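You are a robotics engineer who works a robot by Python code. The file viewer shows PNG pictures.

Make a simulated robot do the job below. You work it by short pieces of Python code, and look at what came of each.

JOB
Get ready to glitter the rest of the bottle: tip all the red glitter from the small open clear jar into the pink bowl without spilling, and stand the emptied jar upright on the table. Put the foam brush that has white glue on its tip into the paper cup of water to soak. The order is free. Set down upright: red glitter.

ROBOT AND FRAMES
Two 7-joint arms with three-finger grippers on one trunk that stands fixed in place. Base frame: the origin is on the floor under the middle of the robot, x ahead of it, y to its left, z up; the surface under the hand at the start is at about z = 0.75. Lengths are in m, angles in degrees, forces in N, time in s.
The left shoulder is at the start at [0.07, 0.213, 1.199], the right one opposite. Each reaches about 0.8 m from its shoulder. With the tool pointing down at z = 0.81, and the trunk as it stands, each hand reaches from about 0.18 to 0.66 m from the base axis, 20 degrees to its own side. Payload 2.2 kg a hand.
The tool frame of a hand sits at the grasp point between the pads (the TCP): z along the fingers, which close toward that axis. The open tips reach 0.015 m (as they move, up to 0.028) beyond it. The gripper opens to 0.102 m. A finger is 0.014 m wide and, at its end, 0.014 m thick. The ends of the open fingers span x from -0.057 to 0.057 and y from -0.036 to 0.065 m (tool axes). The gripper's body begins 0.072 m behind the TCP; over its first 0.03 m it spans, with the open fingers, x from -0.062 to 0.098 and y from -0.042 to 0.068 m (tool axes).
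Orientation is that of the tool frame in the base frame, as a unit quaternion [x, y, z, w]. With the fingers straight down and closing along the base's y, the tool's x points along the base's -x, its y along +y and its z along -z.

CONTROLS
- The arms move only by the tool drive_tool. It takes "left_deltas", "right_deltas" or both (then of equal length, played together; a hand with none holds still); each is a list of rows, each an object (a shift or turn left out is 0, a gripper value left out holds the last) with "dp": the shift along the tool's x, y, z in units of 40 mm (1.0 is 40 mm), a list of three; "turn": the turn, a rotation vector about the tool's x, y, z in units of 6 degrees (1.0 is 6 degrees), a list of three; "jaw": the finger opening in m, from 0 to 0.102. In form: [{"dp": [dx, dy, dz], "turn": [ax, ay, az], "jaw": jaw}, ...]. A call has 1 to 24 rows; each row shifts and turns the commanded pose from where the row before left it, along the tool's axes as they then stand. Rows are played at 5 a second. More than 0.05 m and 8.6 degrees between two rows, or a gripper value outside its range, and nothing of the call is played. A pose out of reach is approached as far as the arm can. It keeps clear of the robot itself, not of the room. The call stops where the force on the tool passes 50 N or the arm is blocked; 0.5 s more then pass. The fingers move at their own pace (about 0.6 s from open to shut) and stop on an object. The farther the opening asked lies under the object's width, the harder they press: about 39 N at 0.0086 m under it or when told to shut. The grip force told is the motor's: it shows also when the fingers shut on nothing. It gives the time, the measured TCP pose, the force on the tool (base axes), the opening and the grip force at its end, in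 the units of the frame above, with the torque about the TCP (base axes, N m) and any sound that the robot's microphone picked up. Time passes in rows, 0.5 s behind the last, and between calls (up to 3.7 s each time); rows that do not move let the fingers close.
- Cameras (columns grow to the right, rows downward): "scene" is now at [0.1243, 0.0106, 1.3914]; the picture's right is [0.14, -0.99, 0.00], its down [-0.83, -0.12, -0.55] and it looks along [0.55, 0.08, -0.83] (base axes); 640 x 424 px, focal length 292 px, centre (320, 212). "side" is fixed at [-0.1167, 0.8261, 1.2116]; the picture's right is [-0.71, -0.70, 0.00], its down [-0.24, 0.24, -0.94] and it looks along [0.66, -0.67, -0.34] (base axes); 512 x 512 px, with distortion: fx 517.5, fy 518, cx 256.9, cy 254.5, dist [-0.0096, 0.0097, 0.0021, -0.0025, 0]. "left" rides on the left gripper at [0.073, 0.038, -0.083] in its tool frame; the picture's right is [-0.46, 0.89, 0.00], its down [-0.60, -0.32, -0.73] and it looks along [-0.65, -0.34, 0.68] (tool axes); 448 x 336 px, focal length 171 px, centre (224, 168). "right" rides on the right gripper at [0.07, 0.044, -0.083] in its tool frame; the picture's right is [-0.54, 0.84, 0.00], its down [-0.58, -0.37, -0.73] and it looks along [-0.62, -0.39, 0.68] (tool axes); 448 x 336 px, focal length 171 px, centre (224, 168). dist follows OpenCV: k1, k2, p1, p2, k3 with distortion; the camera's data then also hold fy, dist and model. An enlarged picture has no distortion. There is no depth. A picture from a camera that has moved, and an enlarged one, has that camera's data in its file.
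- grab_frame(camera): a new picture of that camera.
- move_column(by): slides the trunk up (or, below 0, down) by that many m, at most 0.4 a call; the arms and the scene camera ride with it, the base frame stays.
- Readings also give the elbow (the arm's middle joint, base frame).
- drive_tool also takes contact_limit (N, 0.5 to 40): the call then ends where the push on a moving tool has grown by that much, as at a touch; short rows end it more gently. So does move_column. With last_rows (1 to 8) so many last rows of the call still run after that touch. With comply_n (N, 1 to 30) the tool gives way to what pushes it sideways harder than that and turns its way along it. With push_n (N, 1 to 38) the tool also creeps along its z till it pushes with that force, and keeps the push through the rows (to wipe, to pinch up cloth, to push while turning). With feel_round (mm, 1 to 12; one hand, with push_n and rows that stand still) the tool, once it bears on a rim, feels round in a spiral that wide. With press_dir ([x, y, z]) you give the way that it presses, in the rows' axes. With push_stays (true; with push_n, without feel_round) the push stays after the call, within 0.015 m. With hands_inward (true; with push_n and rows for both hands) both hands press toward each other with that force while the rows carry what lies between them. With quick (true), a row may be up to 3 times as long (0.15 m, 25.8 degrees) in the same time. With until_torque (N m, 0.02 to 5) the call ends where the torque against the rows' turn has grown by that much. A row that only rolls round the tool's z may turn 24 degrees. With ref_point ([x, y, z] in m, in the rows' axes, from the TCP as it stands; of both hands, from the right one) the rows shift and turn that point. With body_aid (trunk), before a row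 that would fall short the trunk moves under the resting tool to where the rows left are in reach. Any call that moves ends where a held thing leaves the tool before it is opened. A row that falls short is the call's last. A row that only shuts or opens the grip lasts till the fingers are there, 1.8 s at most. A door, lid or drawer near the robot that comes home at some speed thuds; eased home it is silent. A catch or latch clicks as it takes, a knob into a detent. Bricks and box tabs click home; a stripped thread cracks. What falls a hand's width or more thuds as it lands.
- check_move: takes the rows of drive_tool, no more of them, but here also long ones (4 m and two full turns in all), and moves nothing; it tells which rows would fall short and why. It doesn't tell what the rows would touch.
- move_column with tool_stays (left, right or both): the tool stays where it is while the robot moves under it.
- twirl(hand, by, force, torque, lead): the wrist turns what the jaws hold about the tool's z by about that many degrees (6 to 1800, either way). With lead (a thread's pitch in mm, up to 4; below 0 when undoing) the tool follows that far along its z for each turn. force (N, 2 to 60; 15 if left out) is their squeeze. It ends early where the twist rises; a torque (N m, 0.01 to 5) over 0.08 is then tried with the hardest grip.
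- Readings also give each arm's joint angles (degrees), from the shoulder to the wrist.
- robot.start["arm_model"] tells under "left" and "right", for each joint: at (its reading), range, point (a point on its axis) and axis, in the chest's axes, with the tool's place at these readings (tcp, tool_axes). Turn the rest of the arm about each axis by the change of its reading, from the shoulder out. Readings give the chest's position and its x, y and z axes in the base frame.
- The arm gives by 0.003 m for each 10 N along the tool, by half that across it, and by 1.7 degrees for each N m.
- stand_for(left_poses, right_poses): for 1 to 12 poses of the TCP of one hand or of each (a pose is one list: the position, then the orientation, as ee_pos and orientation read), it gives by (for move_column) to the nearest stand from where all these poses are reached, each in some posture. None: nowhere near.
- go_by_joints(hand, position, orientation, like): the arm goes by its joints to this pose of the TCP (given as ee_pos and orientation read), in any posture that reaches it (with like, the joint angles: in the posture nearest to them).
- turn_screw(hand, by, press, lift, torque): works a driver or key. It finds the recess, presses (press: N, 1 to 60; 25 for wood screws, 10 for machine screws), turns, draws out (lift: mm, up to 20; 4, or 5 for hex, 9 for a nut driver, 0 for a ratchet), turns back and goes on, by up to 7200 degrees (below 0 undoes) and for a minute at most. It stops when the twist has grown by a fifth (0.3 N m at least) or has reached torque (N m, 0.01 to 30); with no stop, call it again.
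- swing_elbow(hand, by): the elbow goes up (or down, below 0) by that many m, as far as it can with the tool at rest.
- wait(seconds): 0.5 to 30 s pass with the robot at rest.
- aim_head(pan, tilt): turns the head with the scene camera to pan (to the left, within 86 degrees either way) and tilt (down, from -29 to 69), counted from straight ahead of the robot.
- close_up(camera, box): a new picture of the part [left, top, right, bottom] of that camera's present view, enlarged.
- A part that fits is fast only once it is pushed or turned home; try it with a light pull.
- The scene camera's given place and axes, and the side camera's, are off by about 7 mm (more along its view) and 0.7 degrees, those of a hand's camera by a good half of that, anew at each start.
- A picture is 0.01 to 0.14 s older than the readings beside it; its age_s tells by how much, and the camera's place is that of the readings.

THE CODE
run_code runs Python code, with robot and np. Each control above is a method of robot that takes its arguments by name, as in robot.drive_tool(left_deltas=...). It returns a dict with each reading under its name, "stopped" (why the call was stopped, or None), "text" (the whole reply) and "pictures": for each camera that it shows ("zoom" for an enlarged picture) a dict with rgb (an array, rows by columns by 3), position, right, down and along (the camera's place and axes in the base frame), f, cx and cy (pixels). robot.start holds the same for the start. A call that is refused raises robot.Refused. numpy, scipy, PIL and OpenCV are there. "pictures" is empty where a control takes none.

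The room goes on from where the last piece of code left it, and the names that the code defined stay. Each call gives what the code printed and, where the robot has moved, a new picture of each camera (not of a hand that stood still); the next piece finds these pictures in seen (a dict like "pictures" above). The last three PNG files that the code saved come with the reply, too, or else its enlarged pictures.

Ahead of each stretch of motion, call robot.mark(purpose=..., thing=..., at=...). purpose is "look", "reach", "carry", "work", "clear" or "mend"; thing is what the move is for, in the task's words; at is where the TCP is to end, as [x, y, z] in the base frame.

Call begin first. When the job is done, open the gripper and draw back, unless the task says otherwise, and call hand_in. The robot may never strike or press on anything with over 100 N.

Request:
begin()

```text
The code runs in /workdir/runs/start0.
t: 0.0
left_ee_pos: [0.4007, 0.4246, 1.1077]
left_orientation: [0.0, 1.0, 0.0, 0.0]
left_force: [0.2, -1.1, -0.4]
left_torque: [0.0, 0.0, -0.01]
left_finger_gap: 0.0999
left_grip_force: 0.0
left_joint angles: [-15.6, 111.7, 21.5, 101.8, 111.3, -90.1, 18.9]
left_elbow: [0.1309, 0.4915, 1.3083]
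right_ee_pos: [0.4528, 0.0411, 1.13]
right_orientation: [0.0, 1.0, 0.001, 0.0]
right_force: [-0.5, 0.3, 0.2]
right_torque: [0.0, -0.01, 0.0]
right_finger_gap: 0.0995
right_grip_force: 0.0
right_joint angles: [104.1, 5.7, -81.0, 79.9, -77.7, 102.4, -103.3]
right_elbow: [0.363, -0.2143, 1.2787]
trunk travel left (down, up): [-0.737, 0.203]
chest position: [0.0009, 0.0004, 1.2003]
chest axes: [[1.0, -0.0002, 0.0], [0.0002, 1.0, 0.0], [0.0, 0.0, 1.0]]
head pan, tilt: [8.1, 56.5]
at 0 s; pictures: scene, right, left, side
```

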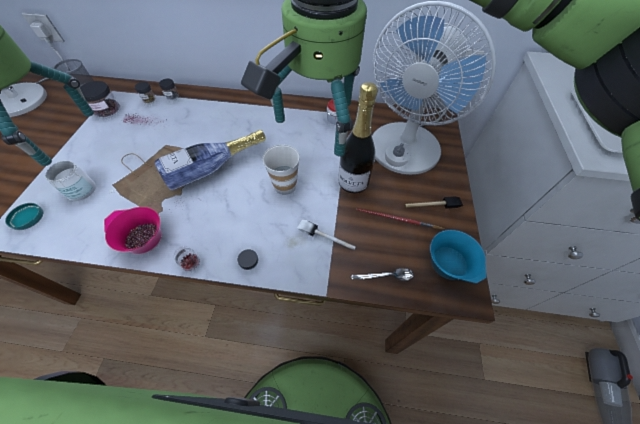

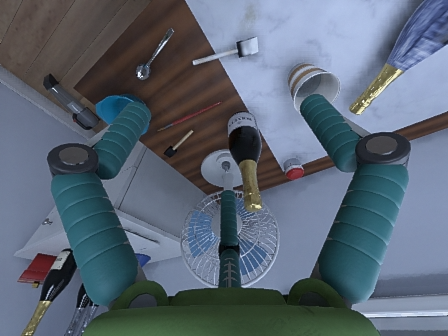

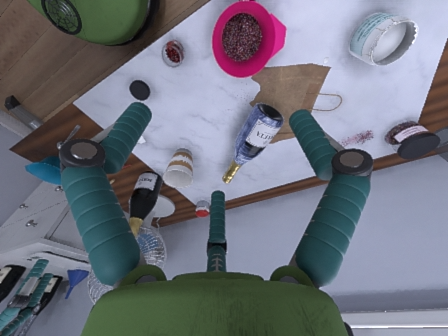

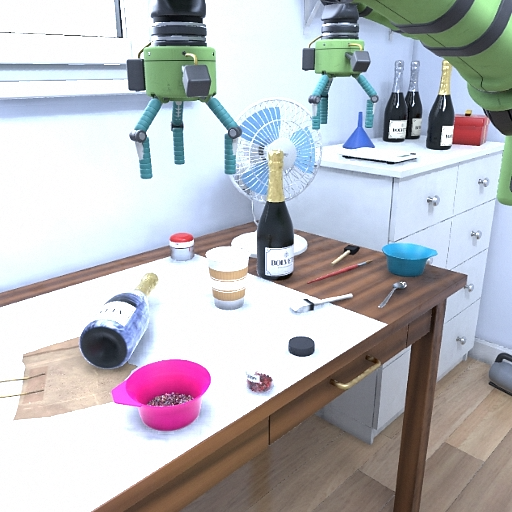

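```python
from PIL import Image
import json
print(robot.start.keys())
print(robot.start['arm_model'])
for k,v in robot.start['pictures'].items():
    print(k,{a:b for a,b in v.items() if a!='rgb'})
def save(p,name):
    Image.fromarray(np.asarray(p['rgb']).astype(np.uint8)).save(name)
Z={}
def zoom(cam,box,name):
    r=robot.close_up(camera=cam,box=box)
    p=r['pictures']['zoom']
    Z[name]=p
    save(p,name+'.png')
    print(name,p['rgb'].shape,{a:b for a,b in p.items() if a!='rgb'})
    return p
zoom('scene',[95,190,215,280],'s_jarbowl')
zoom('scene',[280,200,370,268],'s_brush')
zoom('side',[230,350,300,410],'d_jar')
```

```text
dict_keys(['stopped', 'text', 't', 'left_ee_pos', 'left_orientation', 'left_force', 'left_torque', 'left_finger_gap', 'left_grip_force', 'left_joint angles', 'left_elbow', 'right_ee_pos', 'right_orientation', 'right_force', 'right_torque', 'right_finger_gap', 'right_grip_force', 'right_joint angles', 'right_elbow', 'trunk travel left (down, up)', 'chest position', 'chest axes', 'head pan, tilt', 'pictures', 'arm_model'])
{'left': {'at': [-15.65, 111.71, 21.49, 101.82, 111.35, -90.1, 18.86], 'range': [[-66.0, 170.0], [-23.0, 147.0], [-147.0, 147.0], [2.0, 144.0], [-164.0, 164.0], [-115.0, 115.0], [-172.0, 172.0]], 'point': [[0.07, 0.1462, 0.0], [0.07, 0.2133, 0.0], [0.079, 0.2973, 0.0322], [0.1285, 0.4896, 0.1096], [0.2214, 0.4862, 0.1203], [0.4006, 0.425, 0.1207], [0.4006, 0.425, 0.0657]], 'axis': [[0.0, -1.0, 0.0], [0.9629, 0.0, -0.2697], [-0.0998, -0.9291, -0.3562], [0.1195, 0.3442, -0.9313], [-0.9464, 0.3229, -0.0021], [-0.3229, -0.9464, -0.0004], [-0.0005, -0.0002, 1.0]], 'slides': [False, False, False, False, False, False, False], 'tcp': [0.4007, 0.4251, -0.0928], 'tool_axes': [[-1.0, -0.0005, -0.0005], [-0.0005, 1.0, 0.0002], [0.0005,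 0.0002, -1.0]]}, 'right': {'at': [104.09, 5.71, -81.04, 79.92, -77.73, 102.38, -103.31], 'range': [[-66.0, 170.0], [-23.0, 147.0], [-147.0, 147.0], [2.0, 144.0], [-164.0, 164.0], [-115.0, 115.0], [-172.0, 172.0]], 'point': [[0.07, -0.1462, 0.0], [0.07, -0.2133, 0.0], [0.1573, -0.2223, 0.0219], [0.3627, -0.215, 0.0781], [0.4098, -0.1381, 0.1032], [0.4525, 0.0418, 0.1438], [0.4525, 0.0418, 0.0888]], 'axis': [[0.0, -1.0, 0.0], [0.2435, 0.0, -0.9699], [0.9651, -0.0995, 0.2422], [-0.2555, -0.1549, 0.9543], [0.2254, 0.9503, 0.2146], [-0.973, 0.2309, -0.0004], [0.0004, 0.0001, -1.0]], 'slides': [False, False, False, False, False, False, False], 'tcp': [0.4526, 0.0418, -0.0697], 'tool_axes': [[-1.0, 0.0006, -0.0004], [0.0006, 1.0, 0.0001], [0.0004, 0.0001, -1.0]]}}
scene {'position': array([0.1243, 0.0106, 1.3914]), 'right': array([ 0.1411, -0.99  ,  0.    ]), 'down': array([-0.8253, -0.1176, -0.5523]), 'along': array([ 0.5468,  0.0779, -0.8336]), 'f': 292.0, 'cx': 320.0, 'cy': 212.0, 'age_s': 0.029}
right {'position': array([0.3831, 0.085 , 1.2115]), 'right': array([0.5349, 0.845 , 0.0019]), 'down': array([ 0.5749, -0.3656,  0.732 ]), 'along': array([ 0.6191, -0.3905, -0.6813]), 'f': 171.1, 'cx': 224.0, 'cy': 168.0, 'age_s': 0.022}
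left {'position': array([0.329 , 0.463 , 1.1896]), 'right': array([ 4.642e-01,  8.858e-01, -3.000e-04]), 'down': array([ 0.6039, -0.3162,  0.7316]), 'along': array([ 0.6479, -0.3399, -0.6816]), 'f': 171.1, 'cx': 224.0, 'cy': 168.0, 'age_s': 0.035}
side {'position': array([-0.1167,  0.8261,  1.2116]), 'right': array([-0.7137, -0.7005,  0.    ]), 'down': array([-0.2357,  0.2402, -0.9417]), 'along': array([ 0.6596, -0.6721, -0.3365]), 'f': 517.5, 'cx': 256.9, 'cy': 254.5, 'fy': 518.0, 'dist': array([-0.0096,  0.0097,  0.0021, -0.0025,  0.    ]), 'model': 'radial', 'age_s': 0.043}
s_jarbowl (424, 640, 3) {'position': array([0.1243, 0.0106, 1.3914]), 'right': array([ 0.1411, -0.99  ,  0.    ]), 'down': array([-0.8253, -0.1176, -0.5523]), 'along': array([ 0.5468,  0.0779, -0.8336]), 'f': 1375.7, 'cx': 1097.3, 'cy': 103.6, 'age_s': 0.029}
s_brush (424, 640, 3) {'position': array([0.1243, 0.0106, 1.3914]), 'right': array([ 0.1411, -0.99  ,  0.    ]), 'down': array([-0.8253, -0.1176, -0.5523]), 'along': array([ 0.5468,  0.0779, -0.8336]), 'f': 1820.8, 'cx': 288.8, 'cy': 74.8, 'age_s': 0.029}
d_jar (512, 512, 3) {'position': array([-0.1167,  0.8261,  1.2116]), 'right': array([-0.7137, -0.7005,  0.    ]), 'down': array([-0.2357,  0.2402, -0.9417]), 'along': array([ 0.6596, -0.6721, -0.3365]), 'f': 3781.1, 'cx': 196.2, 'cy': -659.3, 'age_s': 0.043}
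at 0 s; pictures: s_jarbowl.png, s_brush.png, d_jar.png
```

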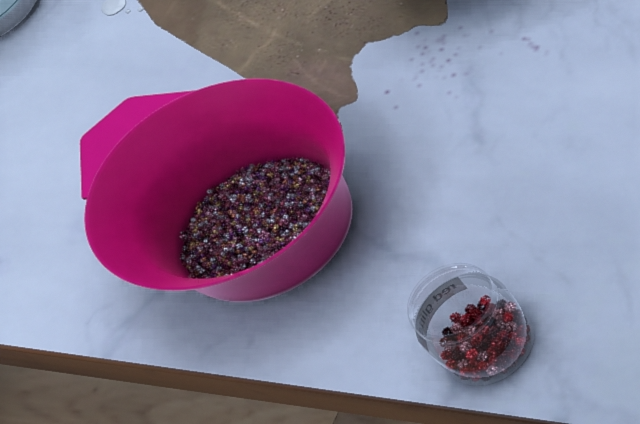

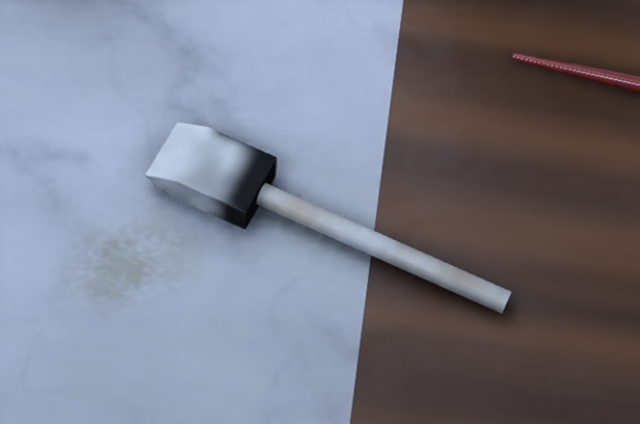

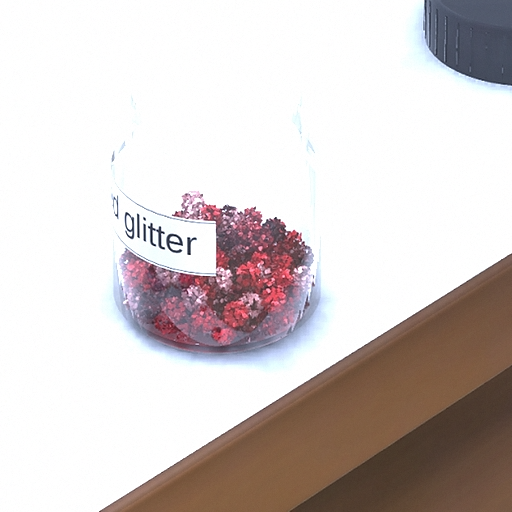

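```python
zoom('scene',[240,135,330,200],'s_cup')
zoom('side',[185,235,275,325],'d_cup')
zoom('side',[280,265,365,350],'d_brush')
```

```text
s_cup (424, 640, 3) {'position': array([0.1243, 0.0106, 1.3914]), 'right': array([ 0.1411, -0.99  ,  0.    ]), 'down': array([-0.8253, -0.1176, -0.5523]), 'along': array([ 0.5468,  0.0779, -0.8336]), 'f': 1904.8, 'cx': 548.3, 'cy': 502.3, 'age_s': 0.029}
d_cup (512, 512, 3) {'position': array([-0.1167,  0.8261,  1.2116]), 'right': array([-0.7137, -0.7005,  0.    ]), 'down': array([-0.2357,  0.2402, -0.9417]), 'along': array([ 0.6596, -0.6721, -0.3365]), 'f': 2944.6, 'cx': 408.8, 'cy': 111.1, 'age_s': 0.043}
d_brush (512, 512, 3) {'position': array([-0.1167,  0.8261,  1.2116]), 'right': array([-0.7137, -0.7005,  0.    ]), 'down': array([-0.2357,  0.2402, -0.9417]), 'along': array([ 0.6596, -0.6721, -0.3365]), 'f': 3112.6, 'cx': -139.3, 'cy': -62.4, 'age_s': 0.043}
at 0 s; pictures: s_cup.png, d_cup.png, d_brush.png
```

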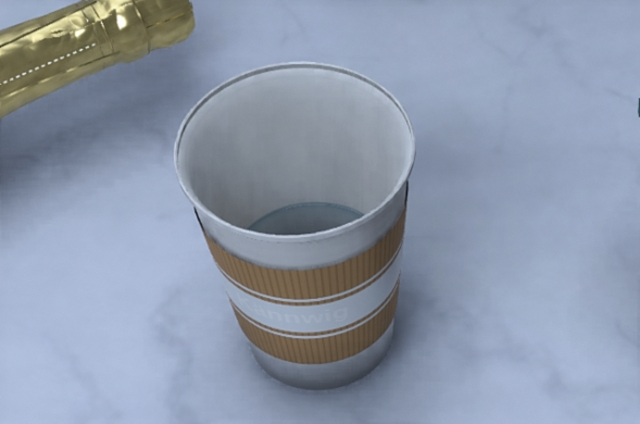

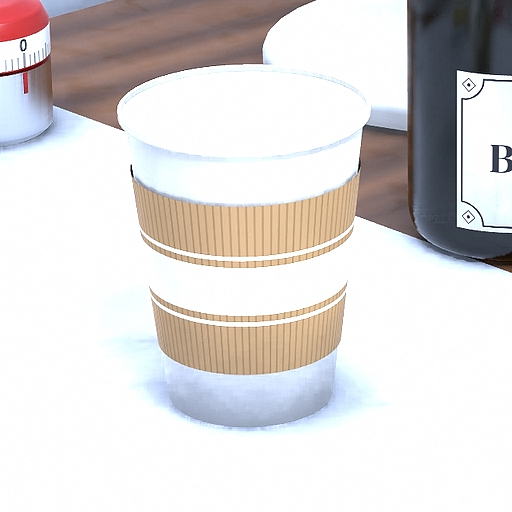

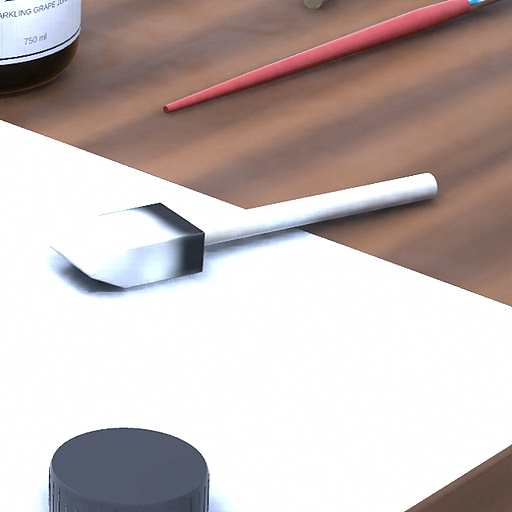

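```python
zoom('side',[100,335,220,455],'d_bowl')
zoom('left',[140,20,215,85],'l_jar')
zoom('left',[195,0,305,85],'l_bowl')
```

```text
d_bowl (512, 512, 3) {'position': array([-0.1167,  0.8261,  1.2116]), 'right': array([-0.7137, -0.7005,  0.    ]), 'down': array([-0.2357,  0.2402, -0.9417]), 'along': array([ 0.6596, -0.6721, -0.3365]), 'f': 2209.4, 'cx': 668.4, 'cy': -342.1, 'age_s': 0.043}
l_jar (336, 448, 3) {'position': array([0.329 , 0.463 , 1.1896]), 'right': array([ 4.642e-01,  8.858e-01, -3.000e-04]), 'down': array([ 0.6039, -0.3162,  0.7316]), 'along': array([ 0.6479, -0.3399, -0.6816]), 'f': 884.6, 'cx': 464.4, 'cy': 765.0, 'age_s': 0.035}
l_bowl (336, 448, 3) {'position': array([0.329 , 0.463 , 1.1896]), 'right': array([ 4.642e-01,  8.858e-01, -3.000e-04]), 'down': array([ 0.6039, -0.3162,  0.7316]), 'along': array([ 0.6479, -0.3399, -0.6816]), 'f': 676.4, 'cx': 121.2, 'cy': 664.1, 'age_s': 0.035}
at 0 s; pictures: d_bowl.png, l_jar.png, l_bowl.png
```

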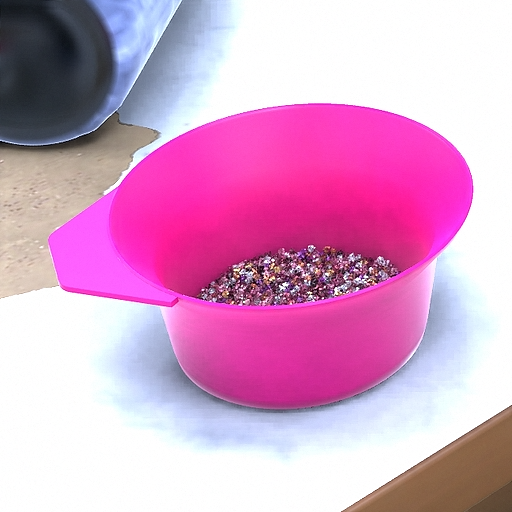

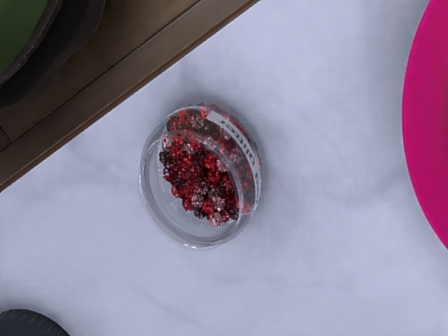

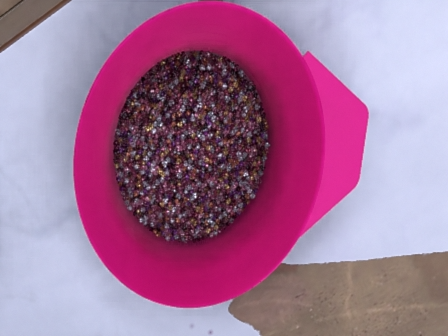

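```python
zoom('right',[185,20,270,85],'r_brush')
zoom('right',[275,55,355,120],'r_cup')
zoom('scene',[385,170,485,236],'s_brush2')
```

```text
r_brush (336, 448, 3) {'position': array([0.3831, 0.085 , 1.2115]), 'right': array([0.5349, 0.845 , 0.0019]), 'down': array([ 0.5749, -0.3656,  0.732 ]), 'along': array([ 0.6191, -0.3905, -0.6813]), 'f': 884.6, 'cx': 205.9, 'cy': 765.0, 'age_s': 0.022}
r_cup (336, 448, 3) {'position': array([0.3831, 0.085 , 1.2115]), 'right': array([0.5349, 0.845 , 0.0019]), 'down': array([ 0.5749, -0.3656,  0.732 ]), 'along': array([ 0.6191, -0.3905, -0.6813]), 'f': 884.6, 'cx': -246.4, 'cy': 584.1, 'age_s': 0.022}
s_brush2 (424, 640, 3) {'position': array([0.1243, 0.0106, 1.3914]), 'right': array([ 0.1411, -0.99  ,  0.    ]), 'down': array([-0.8253, -0.1176, -0.5523]), 'along': array([ 0.5468,  0.0779, -0.8336]), 'f': 1868.8, 'cx': -416.0, 'cy': 269.6, 'age_s': 0.029}
at 0 s; pictures: r_brush.png, r_cup.png, s_brush2.png
```

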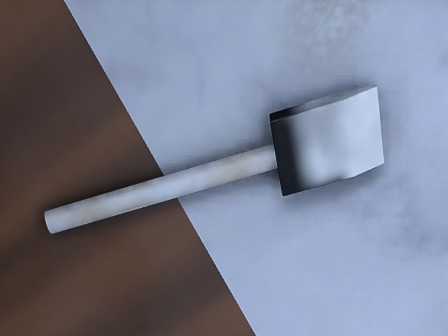

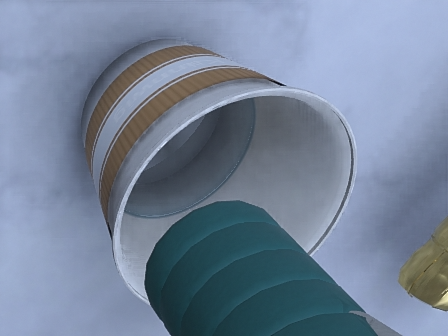

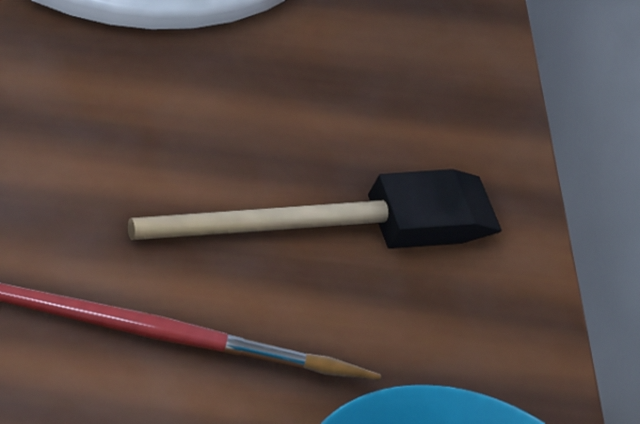

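```python
def ray(p,u,v):
    d=np.array(p['along'])+np.array(p['right'])*(u-p['cx'])/p['f']+np.array(p['down'])*(v-p['cy'])/p.get('fy',p['f'])
    return np.array(p['position']),d/np.linalg.norm(d)
def onz(p,u,v,z):
    o,d=ray(p,u,v); return o+d*(z-o[2])/d[2]
def proj(p,X):
    q=np.asarray(X)-p['position']; zz=q@p['along']
    return np.stack([p['cx']+p['f']*(q@p['right'])/zz,p['cy']+p.get('fy',p['f'])*(q@p['down'])/zz],-1)
def tri(obs):
    A=np.zeros((3,3));b=np.zeros(3);R=[]
    for n,u,v in obs:
        o,d=ray(Z[n] if isinstance(n,str) else n,u,v);M=np.eye(3)-np.outer(d,d);A+=M;b+=M@o;R.append((o,M))
    X=np.linalg.solve(A,b)
    return X,[round(float(np.linalg.norm(M@(X-o))),4) for o,M in R]
np.set_printoptions(precision=4,suppress=True)
print('handle end',tri([('s_brush',507,302),('d_brush',433,186),('r_brush',48,222)]))
print('handle end sr',tri([('s_brush',507,302),('r_brush',48,222)]))
print('handle end dr',tri([('d_brush',433,186),('r_brush',48,222)]))
print('tip A',tri([('s_brush',146,176),('d_brush',95,280),('r_brush',377,86)]))
print('tip B',tri([('s_brush',178,123),('d_brush',50,245),('r_brush',384,162)]))
print('foam top corner far',tri([('s_brush',277,158),('d_brush',161,203),('r_brush',283,196)]))
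print('foam top corner near',tri([('s_brush',247,210),('d_brush',205,233),('r_brush',270,121)]))
print('red brush end',tri([('s_brush',514,56),('d_brush',165,108)]))
print('jar mouth',tri([('s_jarbowl',457,312),('d_jar',216,105),('l_jar',191,186)]))
print('jar base',tri([('s_jarbowl',484,337),('d_jar',217,298)]))
from scipy.optimize import least_squares
def fitcircle(obs,x0):
    def res(x):
        r=[]
        for n,pts in obs:
            for u,v in pts:
                P=onz(Z[n],u,v,x[2]); r.append(np.hypot(P[0]-x[0],P[1]-x[1])-x[3])
        return r
    s=least_squares(res,x0); return s.x,np.abs(s.fun).max()
bowl_obs=[('s_jarbowl',[(85,220),(160,290),(260,79),(345,150),(300,240),(190,92),(120,140)]),('d_bowl',[(109,220),(315,103),(473,187),(270,310),(400,277),(180,137)]),('l_bowl',[(74,168),(190,307),(324,140),(205,1),(280,265),(120,53)])]
print('bowl',fitcircle(bowl_obs,[0.4,0.45,0.8,0.06]))
cup_obs=[('s_cup',[(174,160),(300,62),(415,145),(290,241),(210,90),(380,211)]),('d_cup',[(117,113),(245,64),(372,106),(245,159)]),('r_cup',[(113,245),(280,86),(357,160),(170,140),(330,236)])]
print('cup',fitcircle(cup_obs,[0.55,0.15,0.85,0.04]))
for ob in (bowl_obs,cup_obs):
  for a,b in [(0,1),(0,2),(1,2)]:
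    print(ob[a][0],ob[b][0],fitcircle([ob[a],ob[b]],[0.5,0.3,0.83,0.05]))
```

```text
handle end (array([ 0.448 , -0.0352,  0.759 ]), [0.007, 0.0031, 0.0071])
handle end sr (array([ 0.4463, -0.0331,  0.7689]), [0.0066, 0.0066])
handle end dr (array([ 0.4515, -0.044 ,  0.7531]), [0.0009, 0.0009])
tip A (array([0.4813, 0.111 , 0.7616]), [0.0081, 0.0036, 0.0075])
tip B (array([0.5072, 0.1027, 0.7628]), [0.0079, 0.0029, 0.0075])
foam top corner far (array([0.4936, 0.0603, 0.7687]), [0.0075, 0.0026, 0.0074])
foam top corner near (array([0.4678, 0.0686, 0.7687]), [0.0074, 0.0026, 0.0071])
red brush end (array([ 0.5591, -0.0232,  0.7593]), [0.0022, 0.0022])
jar mouth (array([0.3572, 0.3371, 0.8063]), [0.0081, 0.0046, 0.011])
jar base (array([0.353 , 0.3461, 0.7637]), [0.0041, 0.0041])
bowl (array([0.4023, 0.4766, 0.8101, 0.0592]), np.float64(0.0158635218657915))
cup (array([0.6151, 0.1711, 0.8629, 0.0456]), np.float64(0.00879700326318577))
s_jarbowl d_bowl (array([0.3956, 0.4814, 0.8129, 0.059 ]), np.float64(0.006452077448764845))
s_jarbowl l_bowl (array([0.4001, 0.4659, 0.8296, 0.0564]), np.float64(0.010857892822151279))
d_bowl l_bowl (array([0.4163, 0.4605, 0.7933, 0.0599]), np.float64(0.001461383193318927))
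s_cup d_cup (array([0.6101, 0.1764, 0.8655, 0.0465]), np.float64(0.00798927592392723))
s_cup r_cup (array([0.4646, 0.1254, 1.0327, 0.0343]), np.float64(0.02331070146430124))
d_cup r_cup (array([-190.4811,  104.3076,    0.8661,  217.6181]), np.float64(0.05016054174231499))
at 0 s; pictures: none, as the robot has not moved
```

```python
zoom('side',[115,55,250,190],'d_lh')
zoom('side',[290,45,385,140],'d_rh')
zoom('scene',[225,55,385,165],'s_rh')
```

```text
d_lh (512, 512, 3) {'position': array([-0.1167,  0.8261,  1.2116]), 'right': array([-0.7137, -0.7005,  0.    ]), 'down': array([-0.2357,  0.2402, -0.9417]), 'along': array([ 0.6596, -0.6721, -0.3365]), 'f': 1954.9, 'cx': 536.5, 'cy': 755.5, 'age_s': 0.043}
d_rh (512, 512, 3) {'position': array([-0.1167,  0.8261,  1.2116]), 'right': array([-0.7137, -0.7005,  0.    ]), 'down': array([-0.2357,  0.2402, -0.9417]), 'along': array([ 0.6596, -0.6721, -0.3365]), 'f': 2763.3, 'cx': -177.2, 'cy': 1124.1, 'age_s': 0.043}
s_rh (424, 640, 3) {'position': array([0.1243, 0.0106, 1.3914]), 'right': array([ 0.1411, -0.99  ,  0.    ]), 'down': array([-0.8253, -0.1176, -0.5523]), 'along': array([ 0.5468,  0.0779, -0.8336]), 'f': 1125.6, 'cx': 377.8, 'cy': 605.2, 'age_s': 0.029}
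at 0 s; pictures: d_lh.png, d_rh.png, s_rh.png
```

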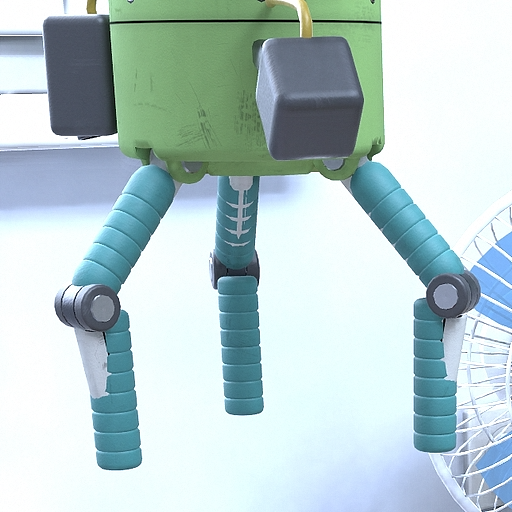

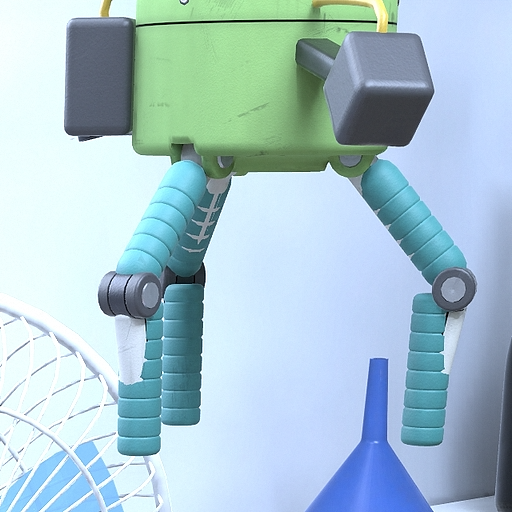

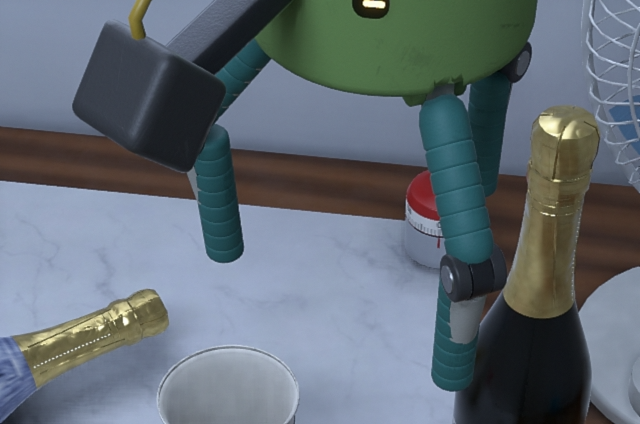

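```python
zoom('scene',[0,70,160,176],'s_lh')
zoom('scene',[100,130,280,250],'s_bag')
zoom('left',[210,50,370,190],'l_bag')
```

```text
s_lh (424, 640, 3) {'position': array([0.1243, 0.0106, 1.3914]), 'right': array([ 0.1411, -0.99  ,  0.    ]), 'down': array([-0.8253, -0.1176, -0.5523]), 'along': array([ 0.5468,  0.0779, -0.8336]), 'f': 1168.0, 'cx': 1280.0, 'cy': 568.0, 'age_s': 0.029}
s_bag (424, 640, 3) {'position': array([0.1243, 0.0106, 1.3914]), 'right': array([ 0.1411, -0.99  ,  0.    ]), 'down': array([-0.8253, -0.1176, -0.5523]), 'along': array([ 0.5468,  0.0779, -0.8336]), 'f': 1031.8, 'cx': 779.3, 'cy': 289.7, 'age_s': 0.029}
l_bag (336, 448, 3) {'position': array([0.329 , 0.463 , 1.1896]), 'right': array([ 0.4642,  0.8858, -0.0003]), 'down': array([ 0.6039, -0.3162,  0.7316]), 'along': array([ 0.6479, -0.3399, -0.6816]), 'f': 410.7, 'cx': 65.6, 'cy': 283.2, 'age_s': 0.035}
at 0 s; pictures: s_lh.png, s_bag.png, l_bag.png
```

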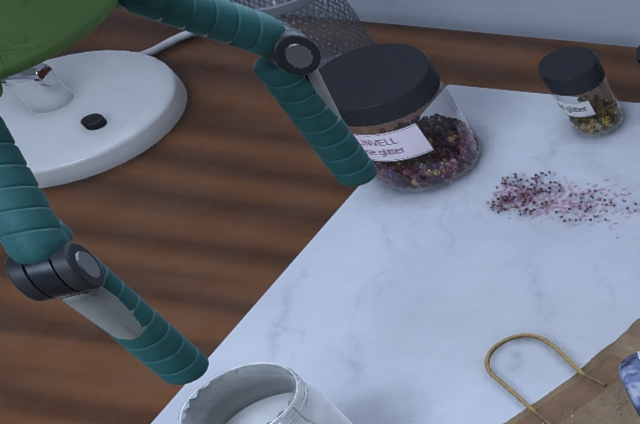

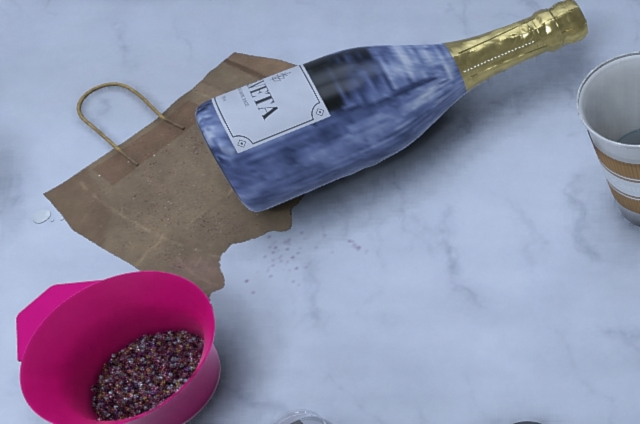

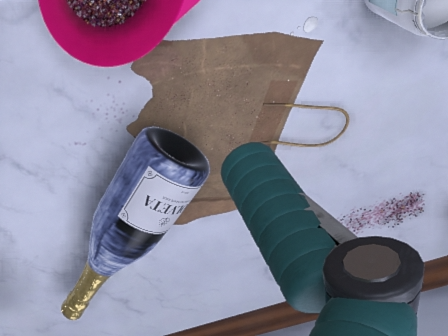

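```python
zoom('scene',[225,225,365,317],'s_edge')
zoom('left',[60,60,160,135],'l_edge')
zoom('side',[280,275,410,405],'d_edge')
```

```text
s_edge (424, 640, 3) {'position': array([0.1243, 0.0106, 1.3914]), 'right': array([ 0.1411, -0.99  ,  0.    ]), 'down': array([-0.8253, -0.1176, -0.5523]), 'along': array([ 0.5468,  0.0779, -0.8336]), 'f': 1334.9, 'cx': 434.3, 'cy': -57.7, 'age_s': 0.029}
l_edge (336, 448, 3) {'position': array([0.329 , 0.463 , 1.1896]), 'right': array([ 0.4642,  0.8858, -0.0003]), 'down': array([ 0.6039, -0.3162,  0.7316]), 'along': array([ 0.6479, -0.3399, -0.6816]), 'f': 766.6, 'cx': 734.7, 'cy': 483.8, 'age_s': 0.035}
d_edge (512, 512, 3) {'position': array([-0.1167,  0.8261,  1.2116]), 'right': array([-0.7137, -0.7005,  0.    ]), 'down': array([-0.2357,  0.2402, -0.9417]), 'along': array([ 0.6596, -0.6721, -0.3365]), 'f': 2031.3, 'cx': -90.9, 'cy': -79.4, 'age_s': 0.043}
at 0 s; pictures: s_edge.png, l_edge.png, d_edge.png
```

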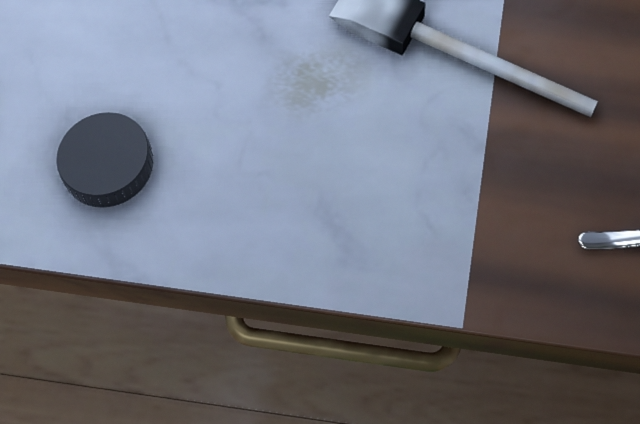

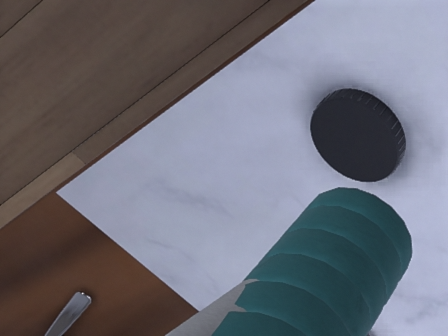

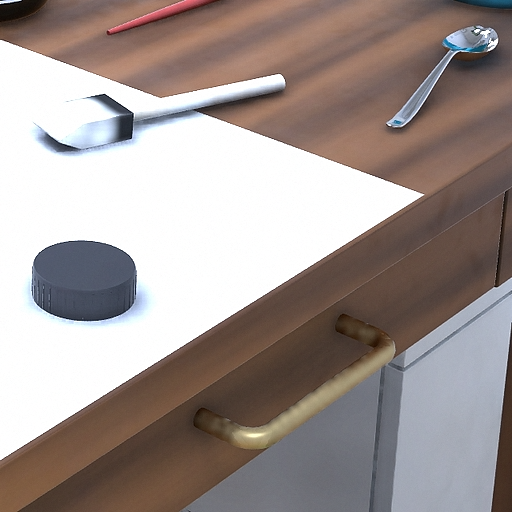

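```python
zoom('right',[105,0,265,160],'r_mid')
zoom('side',[0,260,170,430],'d_bag')
zoom('scene',[345,180,465,290],'s_right')
```

```text
r_mid (336, 448, 3) {'position': array([0.3831, 0.085 , 1.2115]), 'right': array([0.5349, 0.845 , 0.0019]), 'down': array([ 0.5749, -0.3656,  0.732 ]), 'along': array([ 0.6191, -0.3905, -0.6813]), 'f': 359.4, 'cx': 305.9, 'cy': 352.8, 'age_s': 0.022}
d_bag (512, 512, 3) {'position': array([-0.1167,  0.8261,  1.2116]), 'right': array([-0.7137, -0.7005,  0.    ]), 'down': array([-0.2357,  0.2402, -0.9417]), 'along': array([ 0.6596, -0.6721, -0.3365]), 'f': 1560.7, 'cx': 773.0, 'cy': -15.9, 'age_s': 0.043}
s_right (424, 640, 3) {'position': array([0.1243, 0.0106, 1.3914]), 'right': array([ 0.1411, -0.99  ,  0.    ]), 'down': array([-0.8253, -0.1176, -0.5523]), 'along': array([ 0.5468,  0.0779, -0.8336]), 'f': 1125.6, 'cx': -7.6, 'cy': 123.3, 'age_s': 0.029}
at 0 s; pictures: r_mid.png, d_bag.png, s_right.png
```

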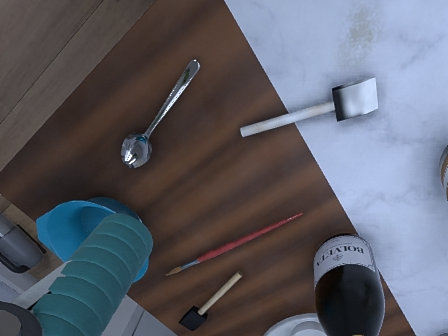

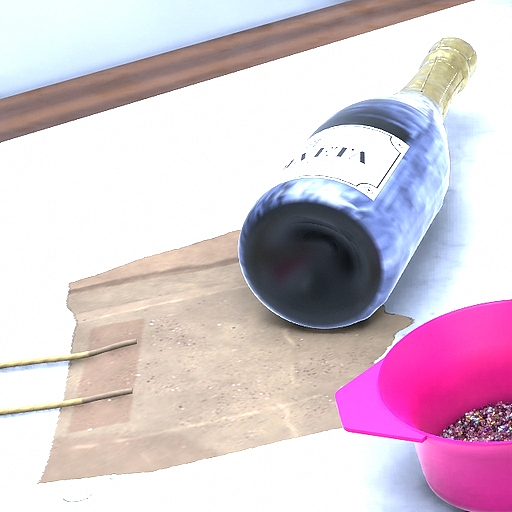

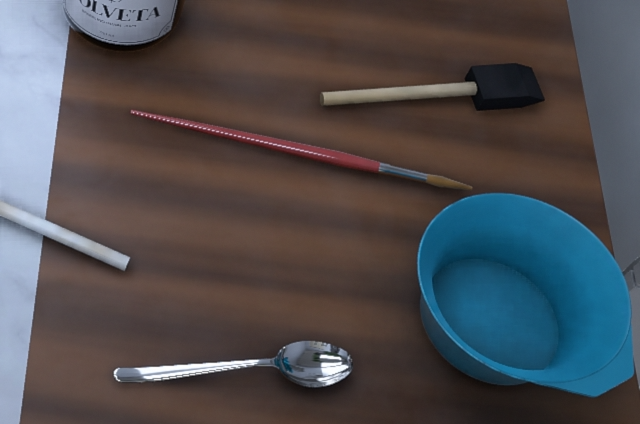

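```python
from scipy.spatial.transform import Rotation as Rot, Slerp
S=robot.start
def pose_of(r,h): return np.array(r[h+'_ee_pos']),Rot.from_quat(r[h+'_orientation']).as_matrix()
def tip(h,ang):
    p,R=pose_of(S,h); rr=S[h+'_finger_gap']/2+0.007
    return p+R@np.array([rr*np.cos(np.radians(ang)),rr*np.sin(np.radians(ang)),0.0148])
CAM={'s':0,'d':1,'l':2,'r':3}
def corr(p,c):
    B=np.stack([p['right'],p['down'],p['along']],1)
    B2=B@Rot.from_rotvec(c[3:]).as_matrix()
    q=dict(p); q['position']=p['position']+B@c[:3]; q['right'],q['down'],q['along']=B2.T
    return q
known=[('d_lh',119,463,tip('left',90)),('d_lh',435,446,tip('left',330)),('d_lh',244,410,tip('left',210)),
('d_rh',139,449,tip('right',90)),('d_rh',422,439,tip('right',330)),('d_rh',181,419,tip('right',210)),
('s_rh',224,250,tip('right',90)),('s_rh',452,377,tip('right',330)),
('s_lh',184,366,tip('left',330)),('s_lh',356,171,tip('left',210))]
for n,u,v,X in known: print(n,u,v,proj(Z[n],X))
pts={
'hend':([('s_brush',507,302),('d_brush',433,186),('r_brush',48,222)],None),
'tipA':([('s_brush',146,176),('d_brush',95,280),('r_brush',377,86)],None),
'tipB':([('s_brush',178,123),('d_brush',50,245),('r_brush',384,162)],None),
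'cfar':([('s_brush',277,158),('d_brush',161,203),('r_brush',283,196)],None),
'cnear':([('s_brush',247,212),('d_brush',205,233),('r_brush',270,121)],None),
'cnearlow':([('s_brush',245,229),('d_brush',202,272),('r_brush',270,113)],(0.001,0.001)),
'redend':([('s_brush',514,56),('d_brush',165,108),('r_mid',303,213.5)],(0.002,0.002)),
'spoon':([('s_edge',579,240),('l_edge',86,294),('d_edge',393,126),('r_mid',196.5,59.5)],(0.002,0.002)),
'corner':([('s_edge',463,328),('l_edge',56,192),('d_edge',424,195)],(0.0,0.0005)),
'lid':([('s_edge',103,153),('l_edge',356,135),('d_edge',85,265)],None),
'bagc':([('s_bag',44,194),('l_bag',323,40),('d_bag',39,483)],(0.0005,0.001)),
'bagh1':([('s_bag',137,164),('l_bag',264,104),('d_bag',133,391)],(0.001,0.002)),
'bagh2':([('s_bag',183,128),('d_bag',137,341)],(0.001,0.002)),
'drop':([('s_bag',41,217),('l_bag',310,24),('d_bag',77,496)],(0.0005,0.001)),
'tab1':([('s_jarbowl',80,137),('d_bowl',61,285),('l_bowl',369,108)],None),
'tab2':([('s_jarbowl',127,98),('d_bowl',49,236),('l_bowl',359,183)],None),
'tab0':([('s_jarbowl',81,197),('d_bowl',171,302),('l_bowl',308,51)],None),
'b2end':([('s_brush2',131,229),('r_mid',239.5,274)],None),
'redtip':([('s_brush2',381,376),('r_mid',165,275.5)],None),
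'label':([('s_bag',330,116),('l_bag',118,217),('d_bag',409,146)],None),
'label2':([('s_bag',238,153),('l_bag',148,166),('d_bag',374,200)],None),
}
def bundle(pts,known,zprior=(0.75,0.005),verbose=True):
    names=list(pts)
    x0=np.concatenate([np.zeros(24),[0.75]]+[tri(pts[k][0])[0] for k in names])
    def res(x):
        C=x[:24].reshape(4,6);zt=x[24];P=x[25:].reshape(-1,3);r=[]
        for i in range(4):
            s=1 if i<2 else 0.55
            r+=list(C[i,:3]/(s*np.array([0.004,0.004,0.007])))+list(C[i,3:]/np.radians(0.45*s))
        r.append((zt-zprior[0])/zprior[1])
        cache={}
        def cam(n):
            if n not in cache: cache[n]=corr(Z[n],C[CAM[n[0]]])
            return cache[n]
        for n,u,v,X in known:
            p=cam(n); d=np.linalg.norm(X-p['position'])
            r+=list((proj(p,X)-[u,v])/(p['f']*0.0013/d))
        for k,X in zip(names,P):
            for n,u,v in pts[k][0]:
                p=cam(n); r+=list((proj(p,X)-[u,v])/(1.0+p['f']/2000))
            if pts[k][1]: r.append((X[2]-zt-pts[k][1][0])/pts[k][1][1])
        return np.array(r)
    s=least_squares(res,x0,x_scale=0.01,loss='soft_l1')
    C=s.x[:24].reshape(4,6);P=dict(zip(names,s.x[25:].reshape(-1,3)))
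    sd=np.sqrt(np.diag(np.linalg.inv(s.jac.T@s.jac)))
    if verbose:
        print('cost',s.cost,len(s.fun),np.abs(s.fun).max(),'table z',s.x[24],sd[24])
        for i in range(4): print(C[i,:3]*1000,np.degrees(C[i,3:]))
        for j,k in enumerate(names): print(k,P[k],sd[25+3*j:28+3*j],[np.round(proj(corr(Z[n],C[CAM[n[0]]]),P[k])-[u,v],1).tolist() for n,u,v in pts[k][0]])
    return C,s.x[24],P
C,zt,P=bundle(pts,known)
for n,u,v,X in known: print(n,proj(corr(Z[n],C[CAM[n[0]]]),X)-[u,v])
```

```text
d_lh 119 463 [128.4438 459.0316]
d_lh 435 446 [435.728 443.333]
d_lh 244 410 [249.2179 407.5587]
d_rh 139 449 [141.984  451.4198]
d_rh 422 439 [417.1224 443.4719]
d_rh 181 419 [181.7167 423.3218]
s_rh 224 250 [269.5674 256.9225]
s_rh 452 377 [487.3141 375.4222]
s_lh 184 366 [266.7574 371.2651]
s_lh 356 171 [421.9269 186.4085]
cost 22.697673135853453 175 3.7708410869097526 table z 0.7484457973304276 0.0019638768396208696
[ 5.4837 -1.349   9.654 ] [-0.028   1.0867 -0.0448]
[ 0.9589 -1.684   7.4162] [-0.0124 -0.0446  0.2231]
[ 0.974  -1.1089 -2.0962] [ 0.1974  0.3567 -0.0153]
[-0.8631  0.0828  6.3168] [-0.0522 -0.0915 -0.0073]
hend [ 0.455  -0.0463  0.7527] [0.0017 0.0019 0.0022] [[0.6, 0.3], [-2.2, -0.4], [-0.2, -0.4]]
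tipA [0.4887 0.1004 0.7559] [0.0017 0.0014 0.0021] [[0.4, 0.8], [-3.5, -1.1], [-0.3, -0.3]]
tipB [0.5145 0.0919 0.7571] [0.0018 0.0014 0.0021] [[-0.2, 0.4], [-0.4, -0.3], [-0.1, 0.1]]
cfar [0.5008 0.0495 0.7629] [0.0017 0.0015 0.0021] [[0.2, -0.5], [0.1, 0.3], [-0.0, -0.2]]
cnear [0.4744 0.058  0.763 ] [0.0017 0.0015 0.002 ] [[-0.5, 0.3], [1.0, 0.1], [0.2, 0.4]]
cnearlow [0.4746 0.0587 0.749 ] [0.0017 0.0015 0.002 ] [[-0.1, -0.1], [0.9, -0.9], [0.3, -0.0]]
redend [ 0.5723 -0.0414  0.7499] [0.0023 0.0022 0.0023] [[-0.8, -0.7], [0.8, 0.4], [-0.8, 0.3]]
spoon [ 0.3825 -0.0434  0.7514] [0.0015 0.0018 0.0021] [[-0.1, 0.1], [-0.0, -0.4], [0.6, 0.1], [0.4, 0.6]]
corner [0.3323 0.0083 0.7485] [0.0014 0.0016 0.002 ] [[0.1, -0.6], [0.4, -0.3], [1.5, 0.1]]
lid [0.3904 0.1989 0.7629] [0.0015 0.0013 0.0021] [[-1.2, 0.5], [-0.8, 5.2], [-0.4, 2.3]]
bagc [0.557  0.6278 0.7488] [0.0025 0.002  0.0021] [[-0.7, -0.1], [-0.0, 0.5], [0.4, 0.2]]
bagh1 [0.5925 0.567  0.7524] [0.0026 0.0018 0.0023] [[0.5, 0.8], [-0.4, -0.0], [-1.0, 0.0]]
bagh2 [0.632  0.5464 0.7545] [0.0029 0.0019 0.0024] [[0.7, 0.8], [-0.6, 0.2]]
drop [0.5364 0.6187 0.7481] [0.0024 0.0019 0.0022] [[0.0, -0.4], [0.9, -0.3], [0.7, -0.9]]
tab1 [0.4243 0.5416 0.8013] [0.0017 0.0014 0.0018] [[-0.5, 0.1], [0.5, 0.4], [0.1, 0.4]]
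tab2 [0.4498 0.5308 0.8015] [0.0017 0.0014 0.0018] [[-0.1, -1.2], [-0.4, 0.3], [-0.7, -0.3]]
tab0 [0.3929 0.5228 0.8013] [0.0016 0.0014 0.0017] [[0.5, -0.3], [0.4, -0.1], [0.3, -0.2]]
b2end [ 0.5987 -0.1703  0.7535] [0.0045 0.0034 0.0061] [[0.1, -0.1], [0.0, -0.2]]
redtip [ 0.5401 -0.2651  0.7557] [0.0037 0.0042 0.0055] [[0.1, -0.1], [0.0, -0.1]]
label [0.6046 0.3886 0.8238] [0.0022 0.0014 0.0019] [[0.4, -0.6], [0.2, -1.3], [0.1, -0.4]]
label2 [0.5607 0.4389 0.824 ] [0.002  0.0014 0.0018] [[0.3, 0.0], [0.5, -0.3], [0.3, -0.3]]
d_lh [ 1.7777 -0.9256]
d_lh [-3.1217 -1.1285]
d_lh [-0.3494 -0.6721]
d_rh [2.2357 0.11  ]
d_rh [-3.3338  0.973 ]
d_rh [0.1985 1.6645]
s_rh [6.4215 0.8673]
s_rh [ 0.3381 -3.6241]
s_lh [ 0.7659 -0.4736]
s_lh [-2.3122  3.6013]
at 0 s; pictures: none, as the robot has not moved
```

```python
import cv2
def cz(n): return corr(Z[n],C[CAM[n[0]]])
def fitcircle(obs,x0):
    def res(x):
        r=[]
        for n,pts_ in obs:
            for u,v in pts_:
                Q=onz(cz(n),u,v,x[2]); r.append(np.hypot(Q[0]-x[0],Q[1]-x[1])-x[3])
        return r
    s=least_squares(res,x0); return s.x,np.abs(s.fun).max()
bowl,e=fitcircle(bowl_obs,[0.41,0.46,0.8,0.06]);print('bowl',bowl,e)
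cup,e=fitcircle(cup_obs,[0.62,0.16,0.86,0.045]);print('cup',cup,e)
print('jar mouth',tri([(cz('s_jarbowl'),457,312),(cz('d_jar'),216,105),(cz('l_jar'),191,186)]))
print('jar base',tri([(cz('s_jarbowl'),484,337),(cz('d_jar'),217,298)]))
def circ(c,r,n=90):
    a=np.linspace(0,2*np.pi,n); return np.array(c)+r*np.stack([np.cos(a),np.sin(a),0*a],1)
def overlay(p,curves,scale=1,crop=None):
    im=np.ascontiguousarray(p['rgb']).astype(np.uint8)
    off=np.zeros(2)
    if crop: im=im[crop[1]:crop[3],crop[0]:crop[2]]; off=np.array(crop[:2])
    im=cv2.resize(im,None,fx=scale,fy=scale,interpolation=cv2.INTER_CUBIC)
    cols=[(0,255,0),(255,160,0),(0,120,255),(255,0,0),(0,255,255)]
    for i,cu in enumerate(curves):
        for q in (proj(p,cu)-off)*scale:
            cv2.circle(im,(int(round(q[0])),int(round(q[1]))),1,cols[i%5],-1)
    return im
print('edge',onz(cz('s_jarbowl'),0,344,zt),onz(cz('s_jarbowl'),560,422,zt),onz(cz('d_jar'),100,511,zt))
zoom('scene',[165,240,210,276],'s_jar');zoom('left',[155,35,193,72],'l_jar2')
a=Z['d_jar']['rgb'].astype(float); b=np.clip((a-200)*255/55,0,255).astype(np.uint8)
Image.fromarray(b).resize((1024,1024)).save('d_jar_c.png')
```

```text
bowl [0.4118 0.4638 0.801  0.0589] 0.002112610866826077
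cup [0.6217 0.1583 0.859  0.046 ] 0.004688932089370004
jar mouth (array([0.3647, 0.328 , 0.7951]), [0.0025, 0.0024, 0.0009])
jar base (array([0.3666, 0.3302, 0.752 ]), [0.0019, 0.0019])
edge [0.3336 0.5648 0.7484] [0.3329 0.2811 0.7484] [0.334  0.3943 0.7484]
s_jar (424, 640, 3) {'position': array([0.1243, 0.0106, 1.3914]), 'right': array([ 0.1411, -0.99  ,  0.    ]), 'down': array([-0.8253, -0.1176, -0.5523]), 'along': array([ 0.5468,  0.0779, -0.8336]), 'f': 3439.2, 'cx': 1880.6, 'cy': -329.8, 'age_s': 0.029}
l_jar2 (336, 448, 3) {'position': array([0.329 , 0.463 , 1.1896]), 'right': array([ 0.4642,  0.8858, -0.0003]), 'down': array([ 0.6039, -0.3162,  0.7316]), 'along': array([ 0.6479, -0.3399, -0.6816]), 'f': 1554.0, 'cx': 678.1, 'cy': 1207.8, 'age_s': 0.035}
at 0 s; pictures: s_jar.png, l_jar2.png, d_jar_c.png
```

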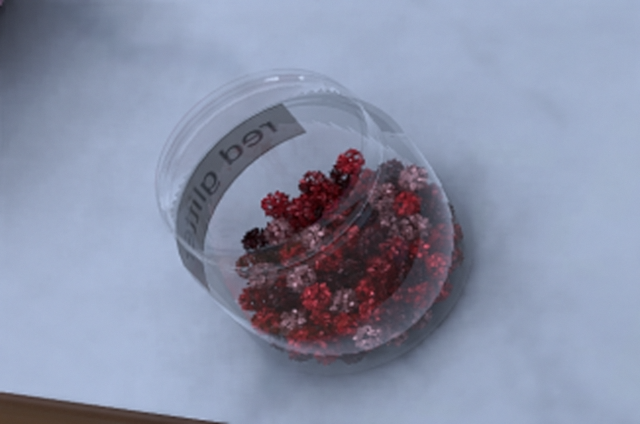

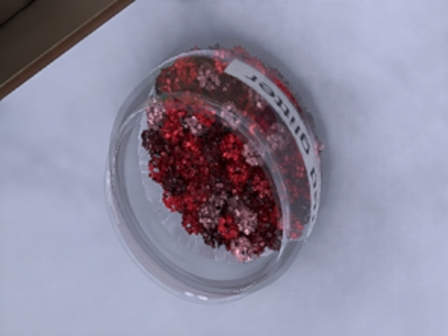

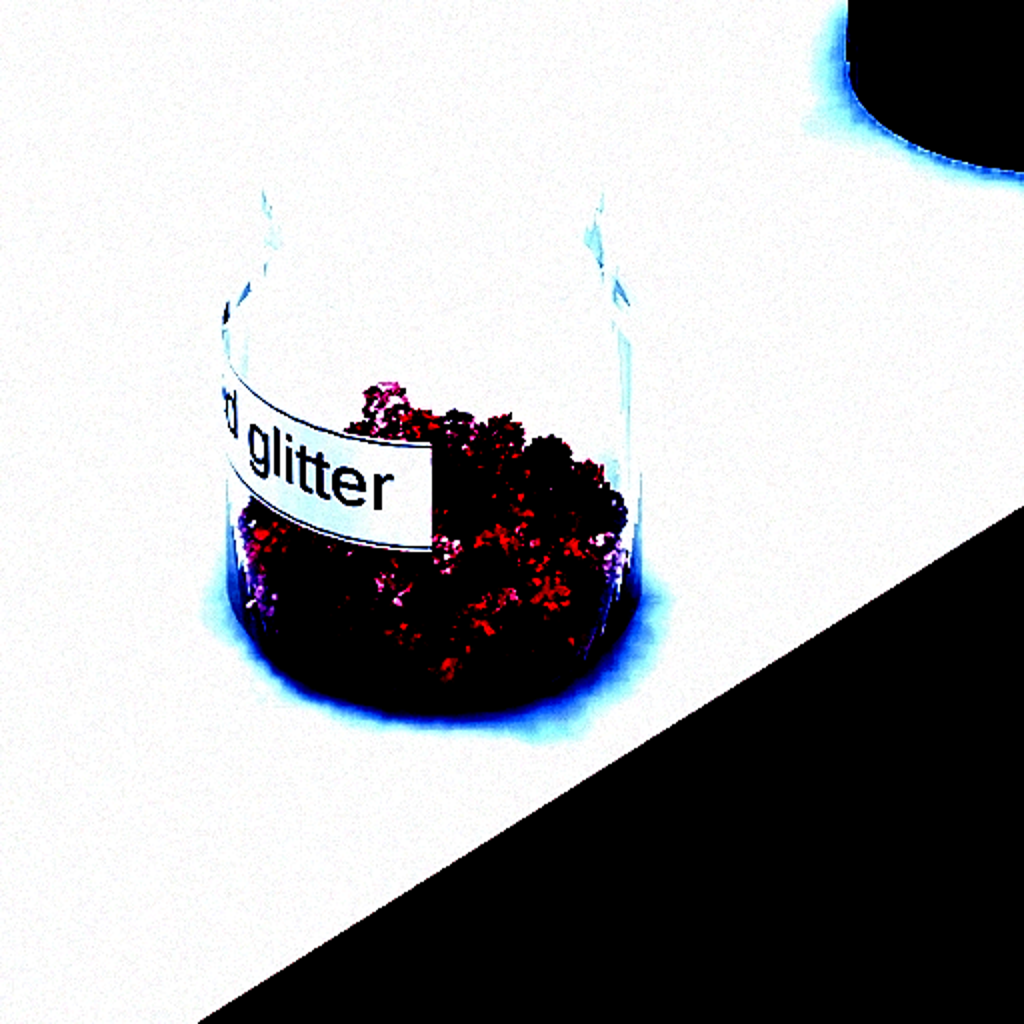

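```python
m,e=fitcircle([('s_jar',[(155,190),(288,68),(382,140),(200,100),(240,264),(340,222),(350,88)]),('l_jar2',[(106,180),(210,303),(130,255),(175,96),(290,215),(270,280)])],[0.365,0.33,0.795,0.018]);print('mouth',m,e)
print([onz(cz('d_jar'),u,v,zt+0.002) for u,v in [(114,290),(321,290),(218,354)]])
def jar_curves(x,y,z0,rb=0.0218,rn=0.019,hb=0.034,h=0.048):
    return [circ([x,y,z0+0.002],rb,50),circ([x,y,z0+hb],rb,50),circ([x,y,z0+h],rn,50)]
cv_=jar_curves(m[0],m[1],zt,h=m[2]-zt,rn=m[3])
ims=[overlay(cz('s_jar'),cv_,2,[120,40,500,400]),overlay(cz('l_jar2'),cv_,2,[80,0,360,336]),overlay(cz('d_jar'),cv_,2,[80,20,360,380])]
H=max(i.shape[0] for i in ims)
Image.fromarray(np.hstack([np.pad(i,((0,H-i.shape[0]),(0,0),(0,0))) for i in ims])).save('o1.png')
cv_=[circ(cup[:3],cup[3]),circ([cup[0],cup[1],zt],0.031),circ([cup[0],cup[1],zt+0.04],0.035)]
ims=[overlay(cz('s_cup'),cv_,2,[150,40,450,410]),overlay(cz('r_cup'),cv_,2,[60,0,380,336]),overlay(cz('d_cup'),cv_,2,[100,50,390,440])]
H=max(i.shape[0] for i in ims)
Image.fromarray(np.hstack([np.pad(i,((0,H-i.shape[0]),(0,0),(0,0))) for i in ims])).save('o2.png')
```

```text
mouth [0.3663 0.3286 0.7985 0.0198] 0.0006341182435288632
[array([0.3836, 0.3419, 0.7504]), array([0.352 , 0.3113, 0.7504]), array([0.3516, 0.3431, 0.7504])]
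at 0 s; pictures: o1.png, o2.png
```

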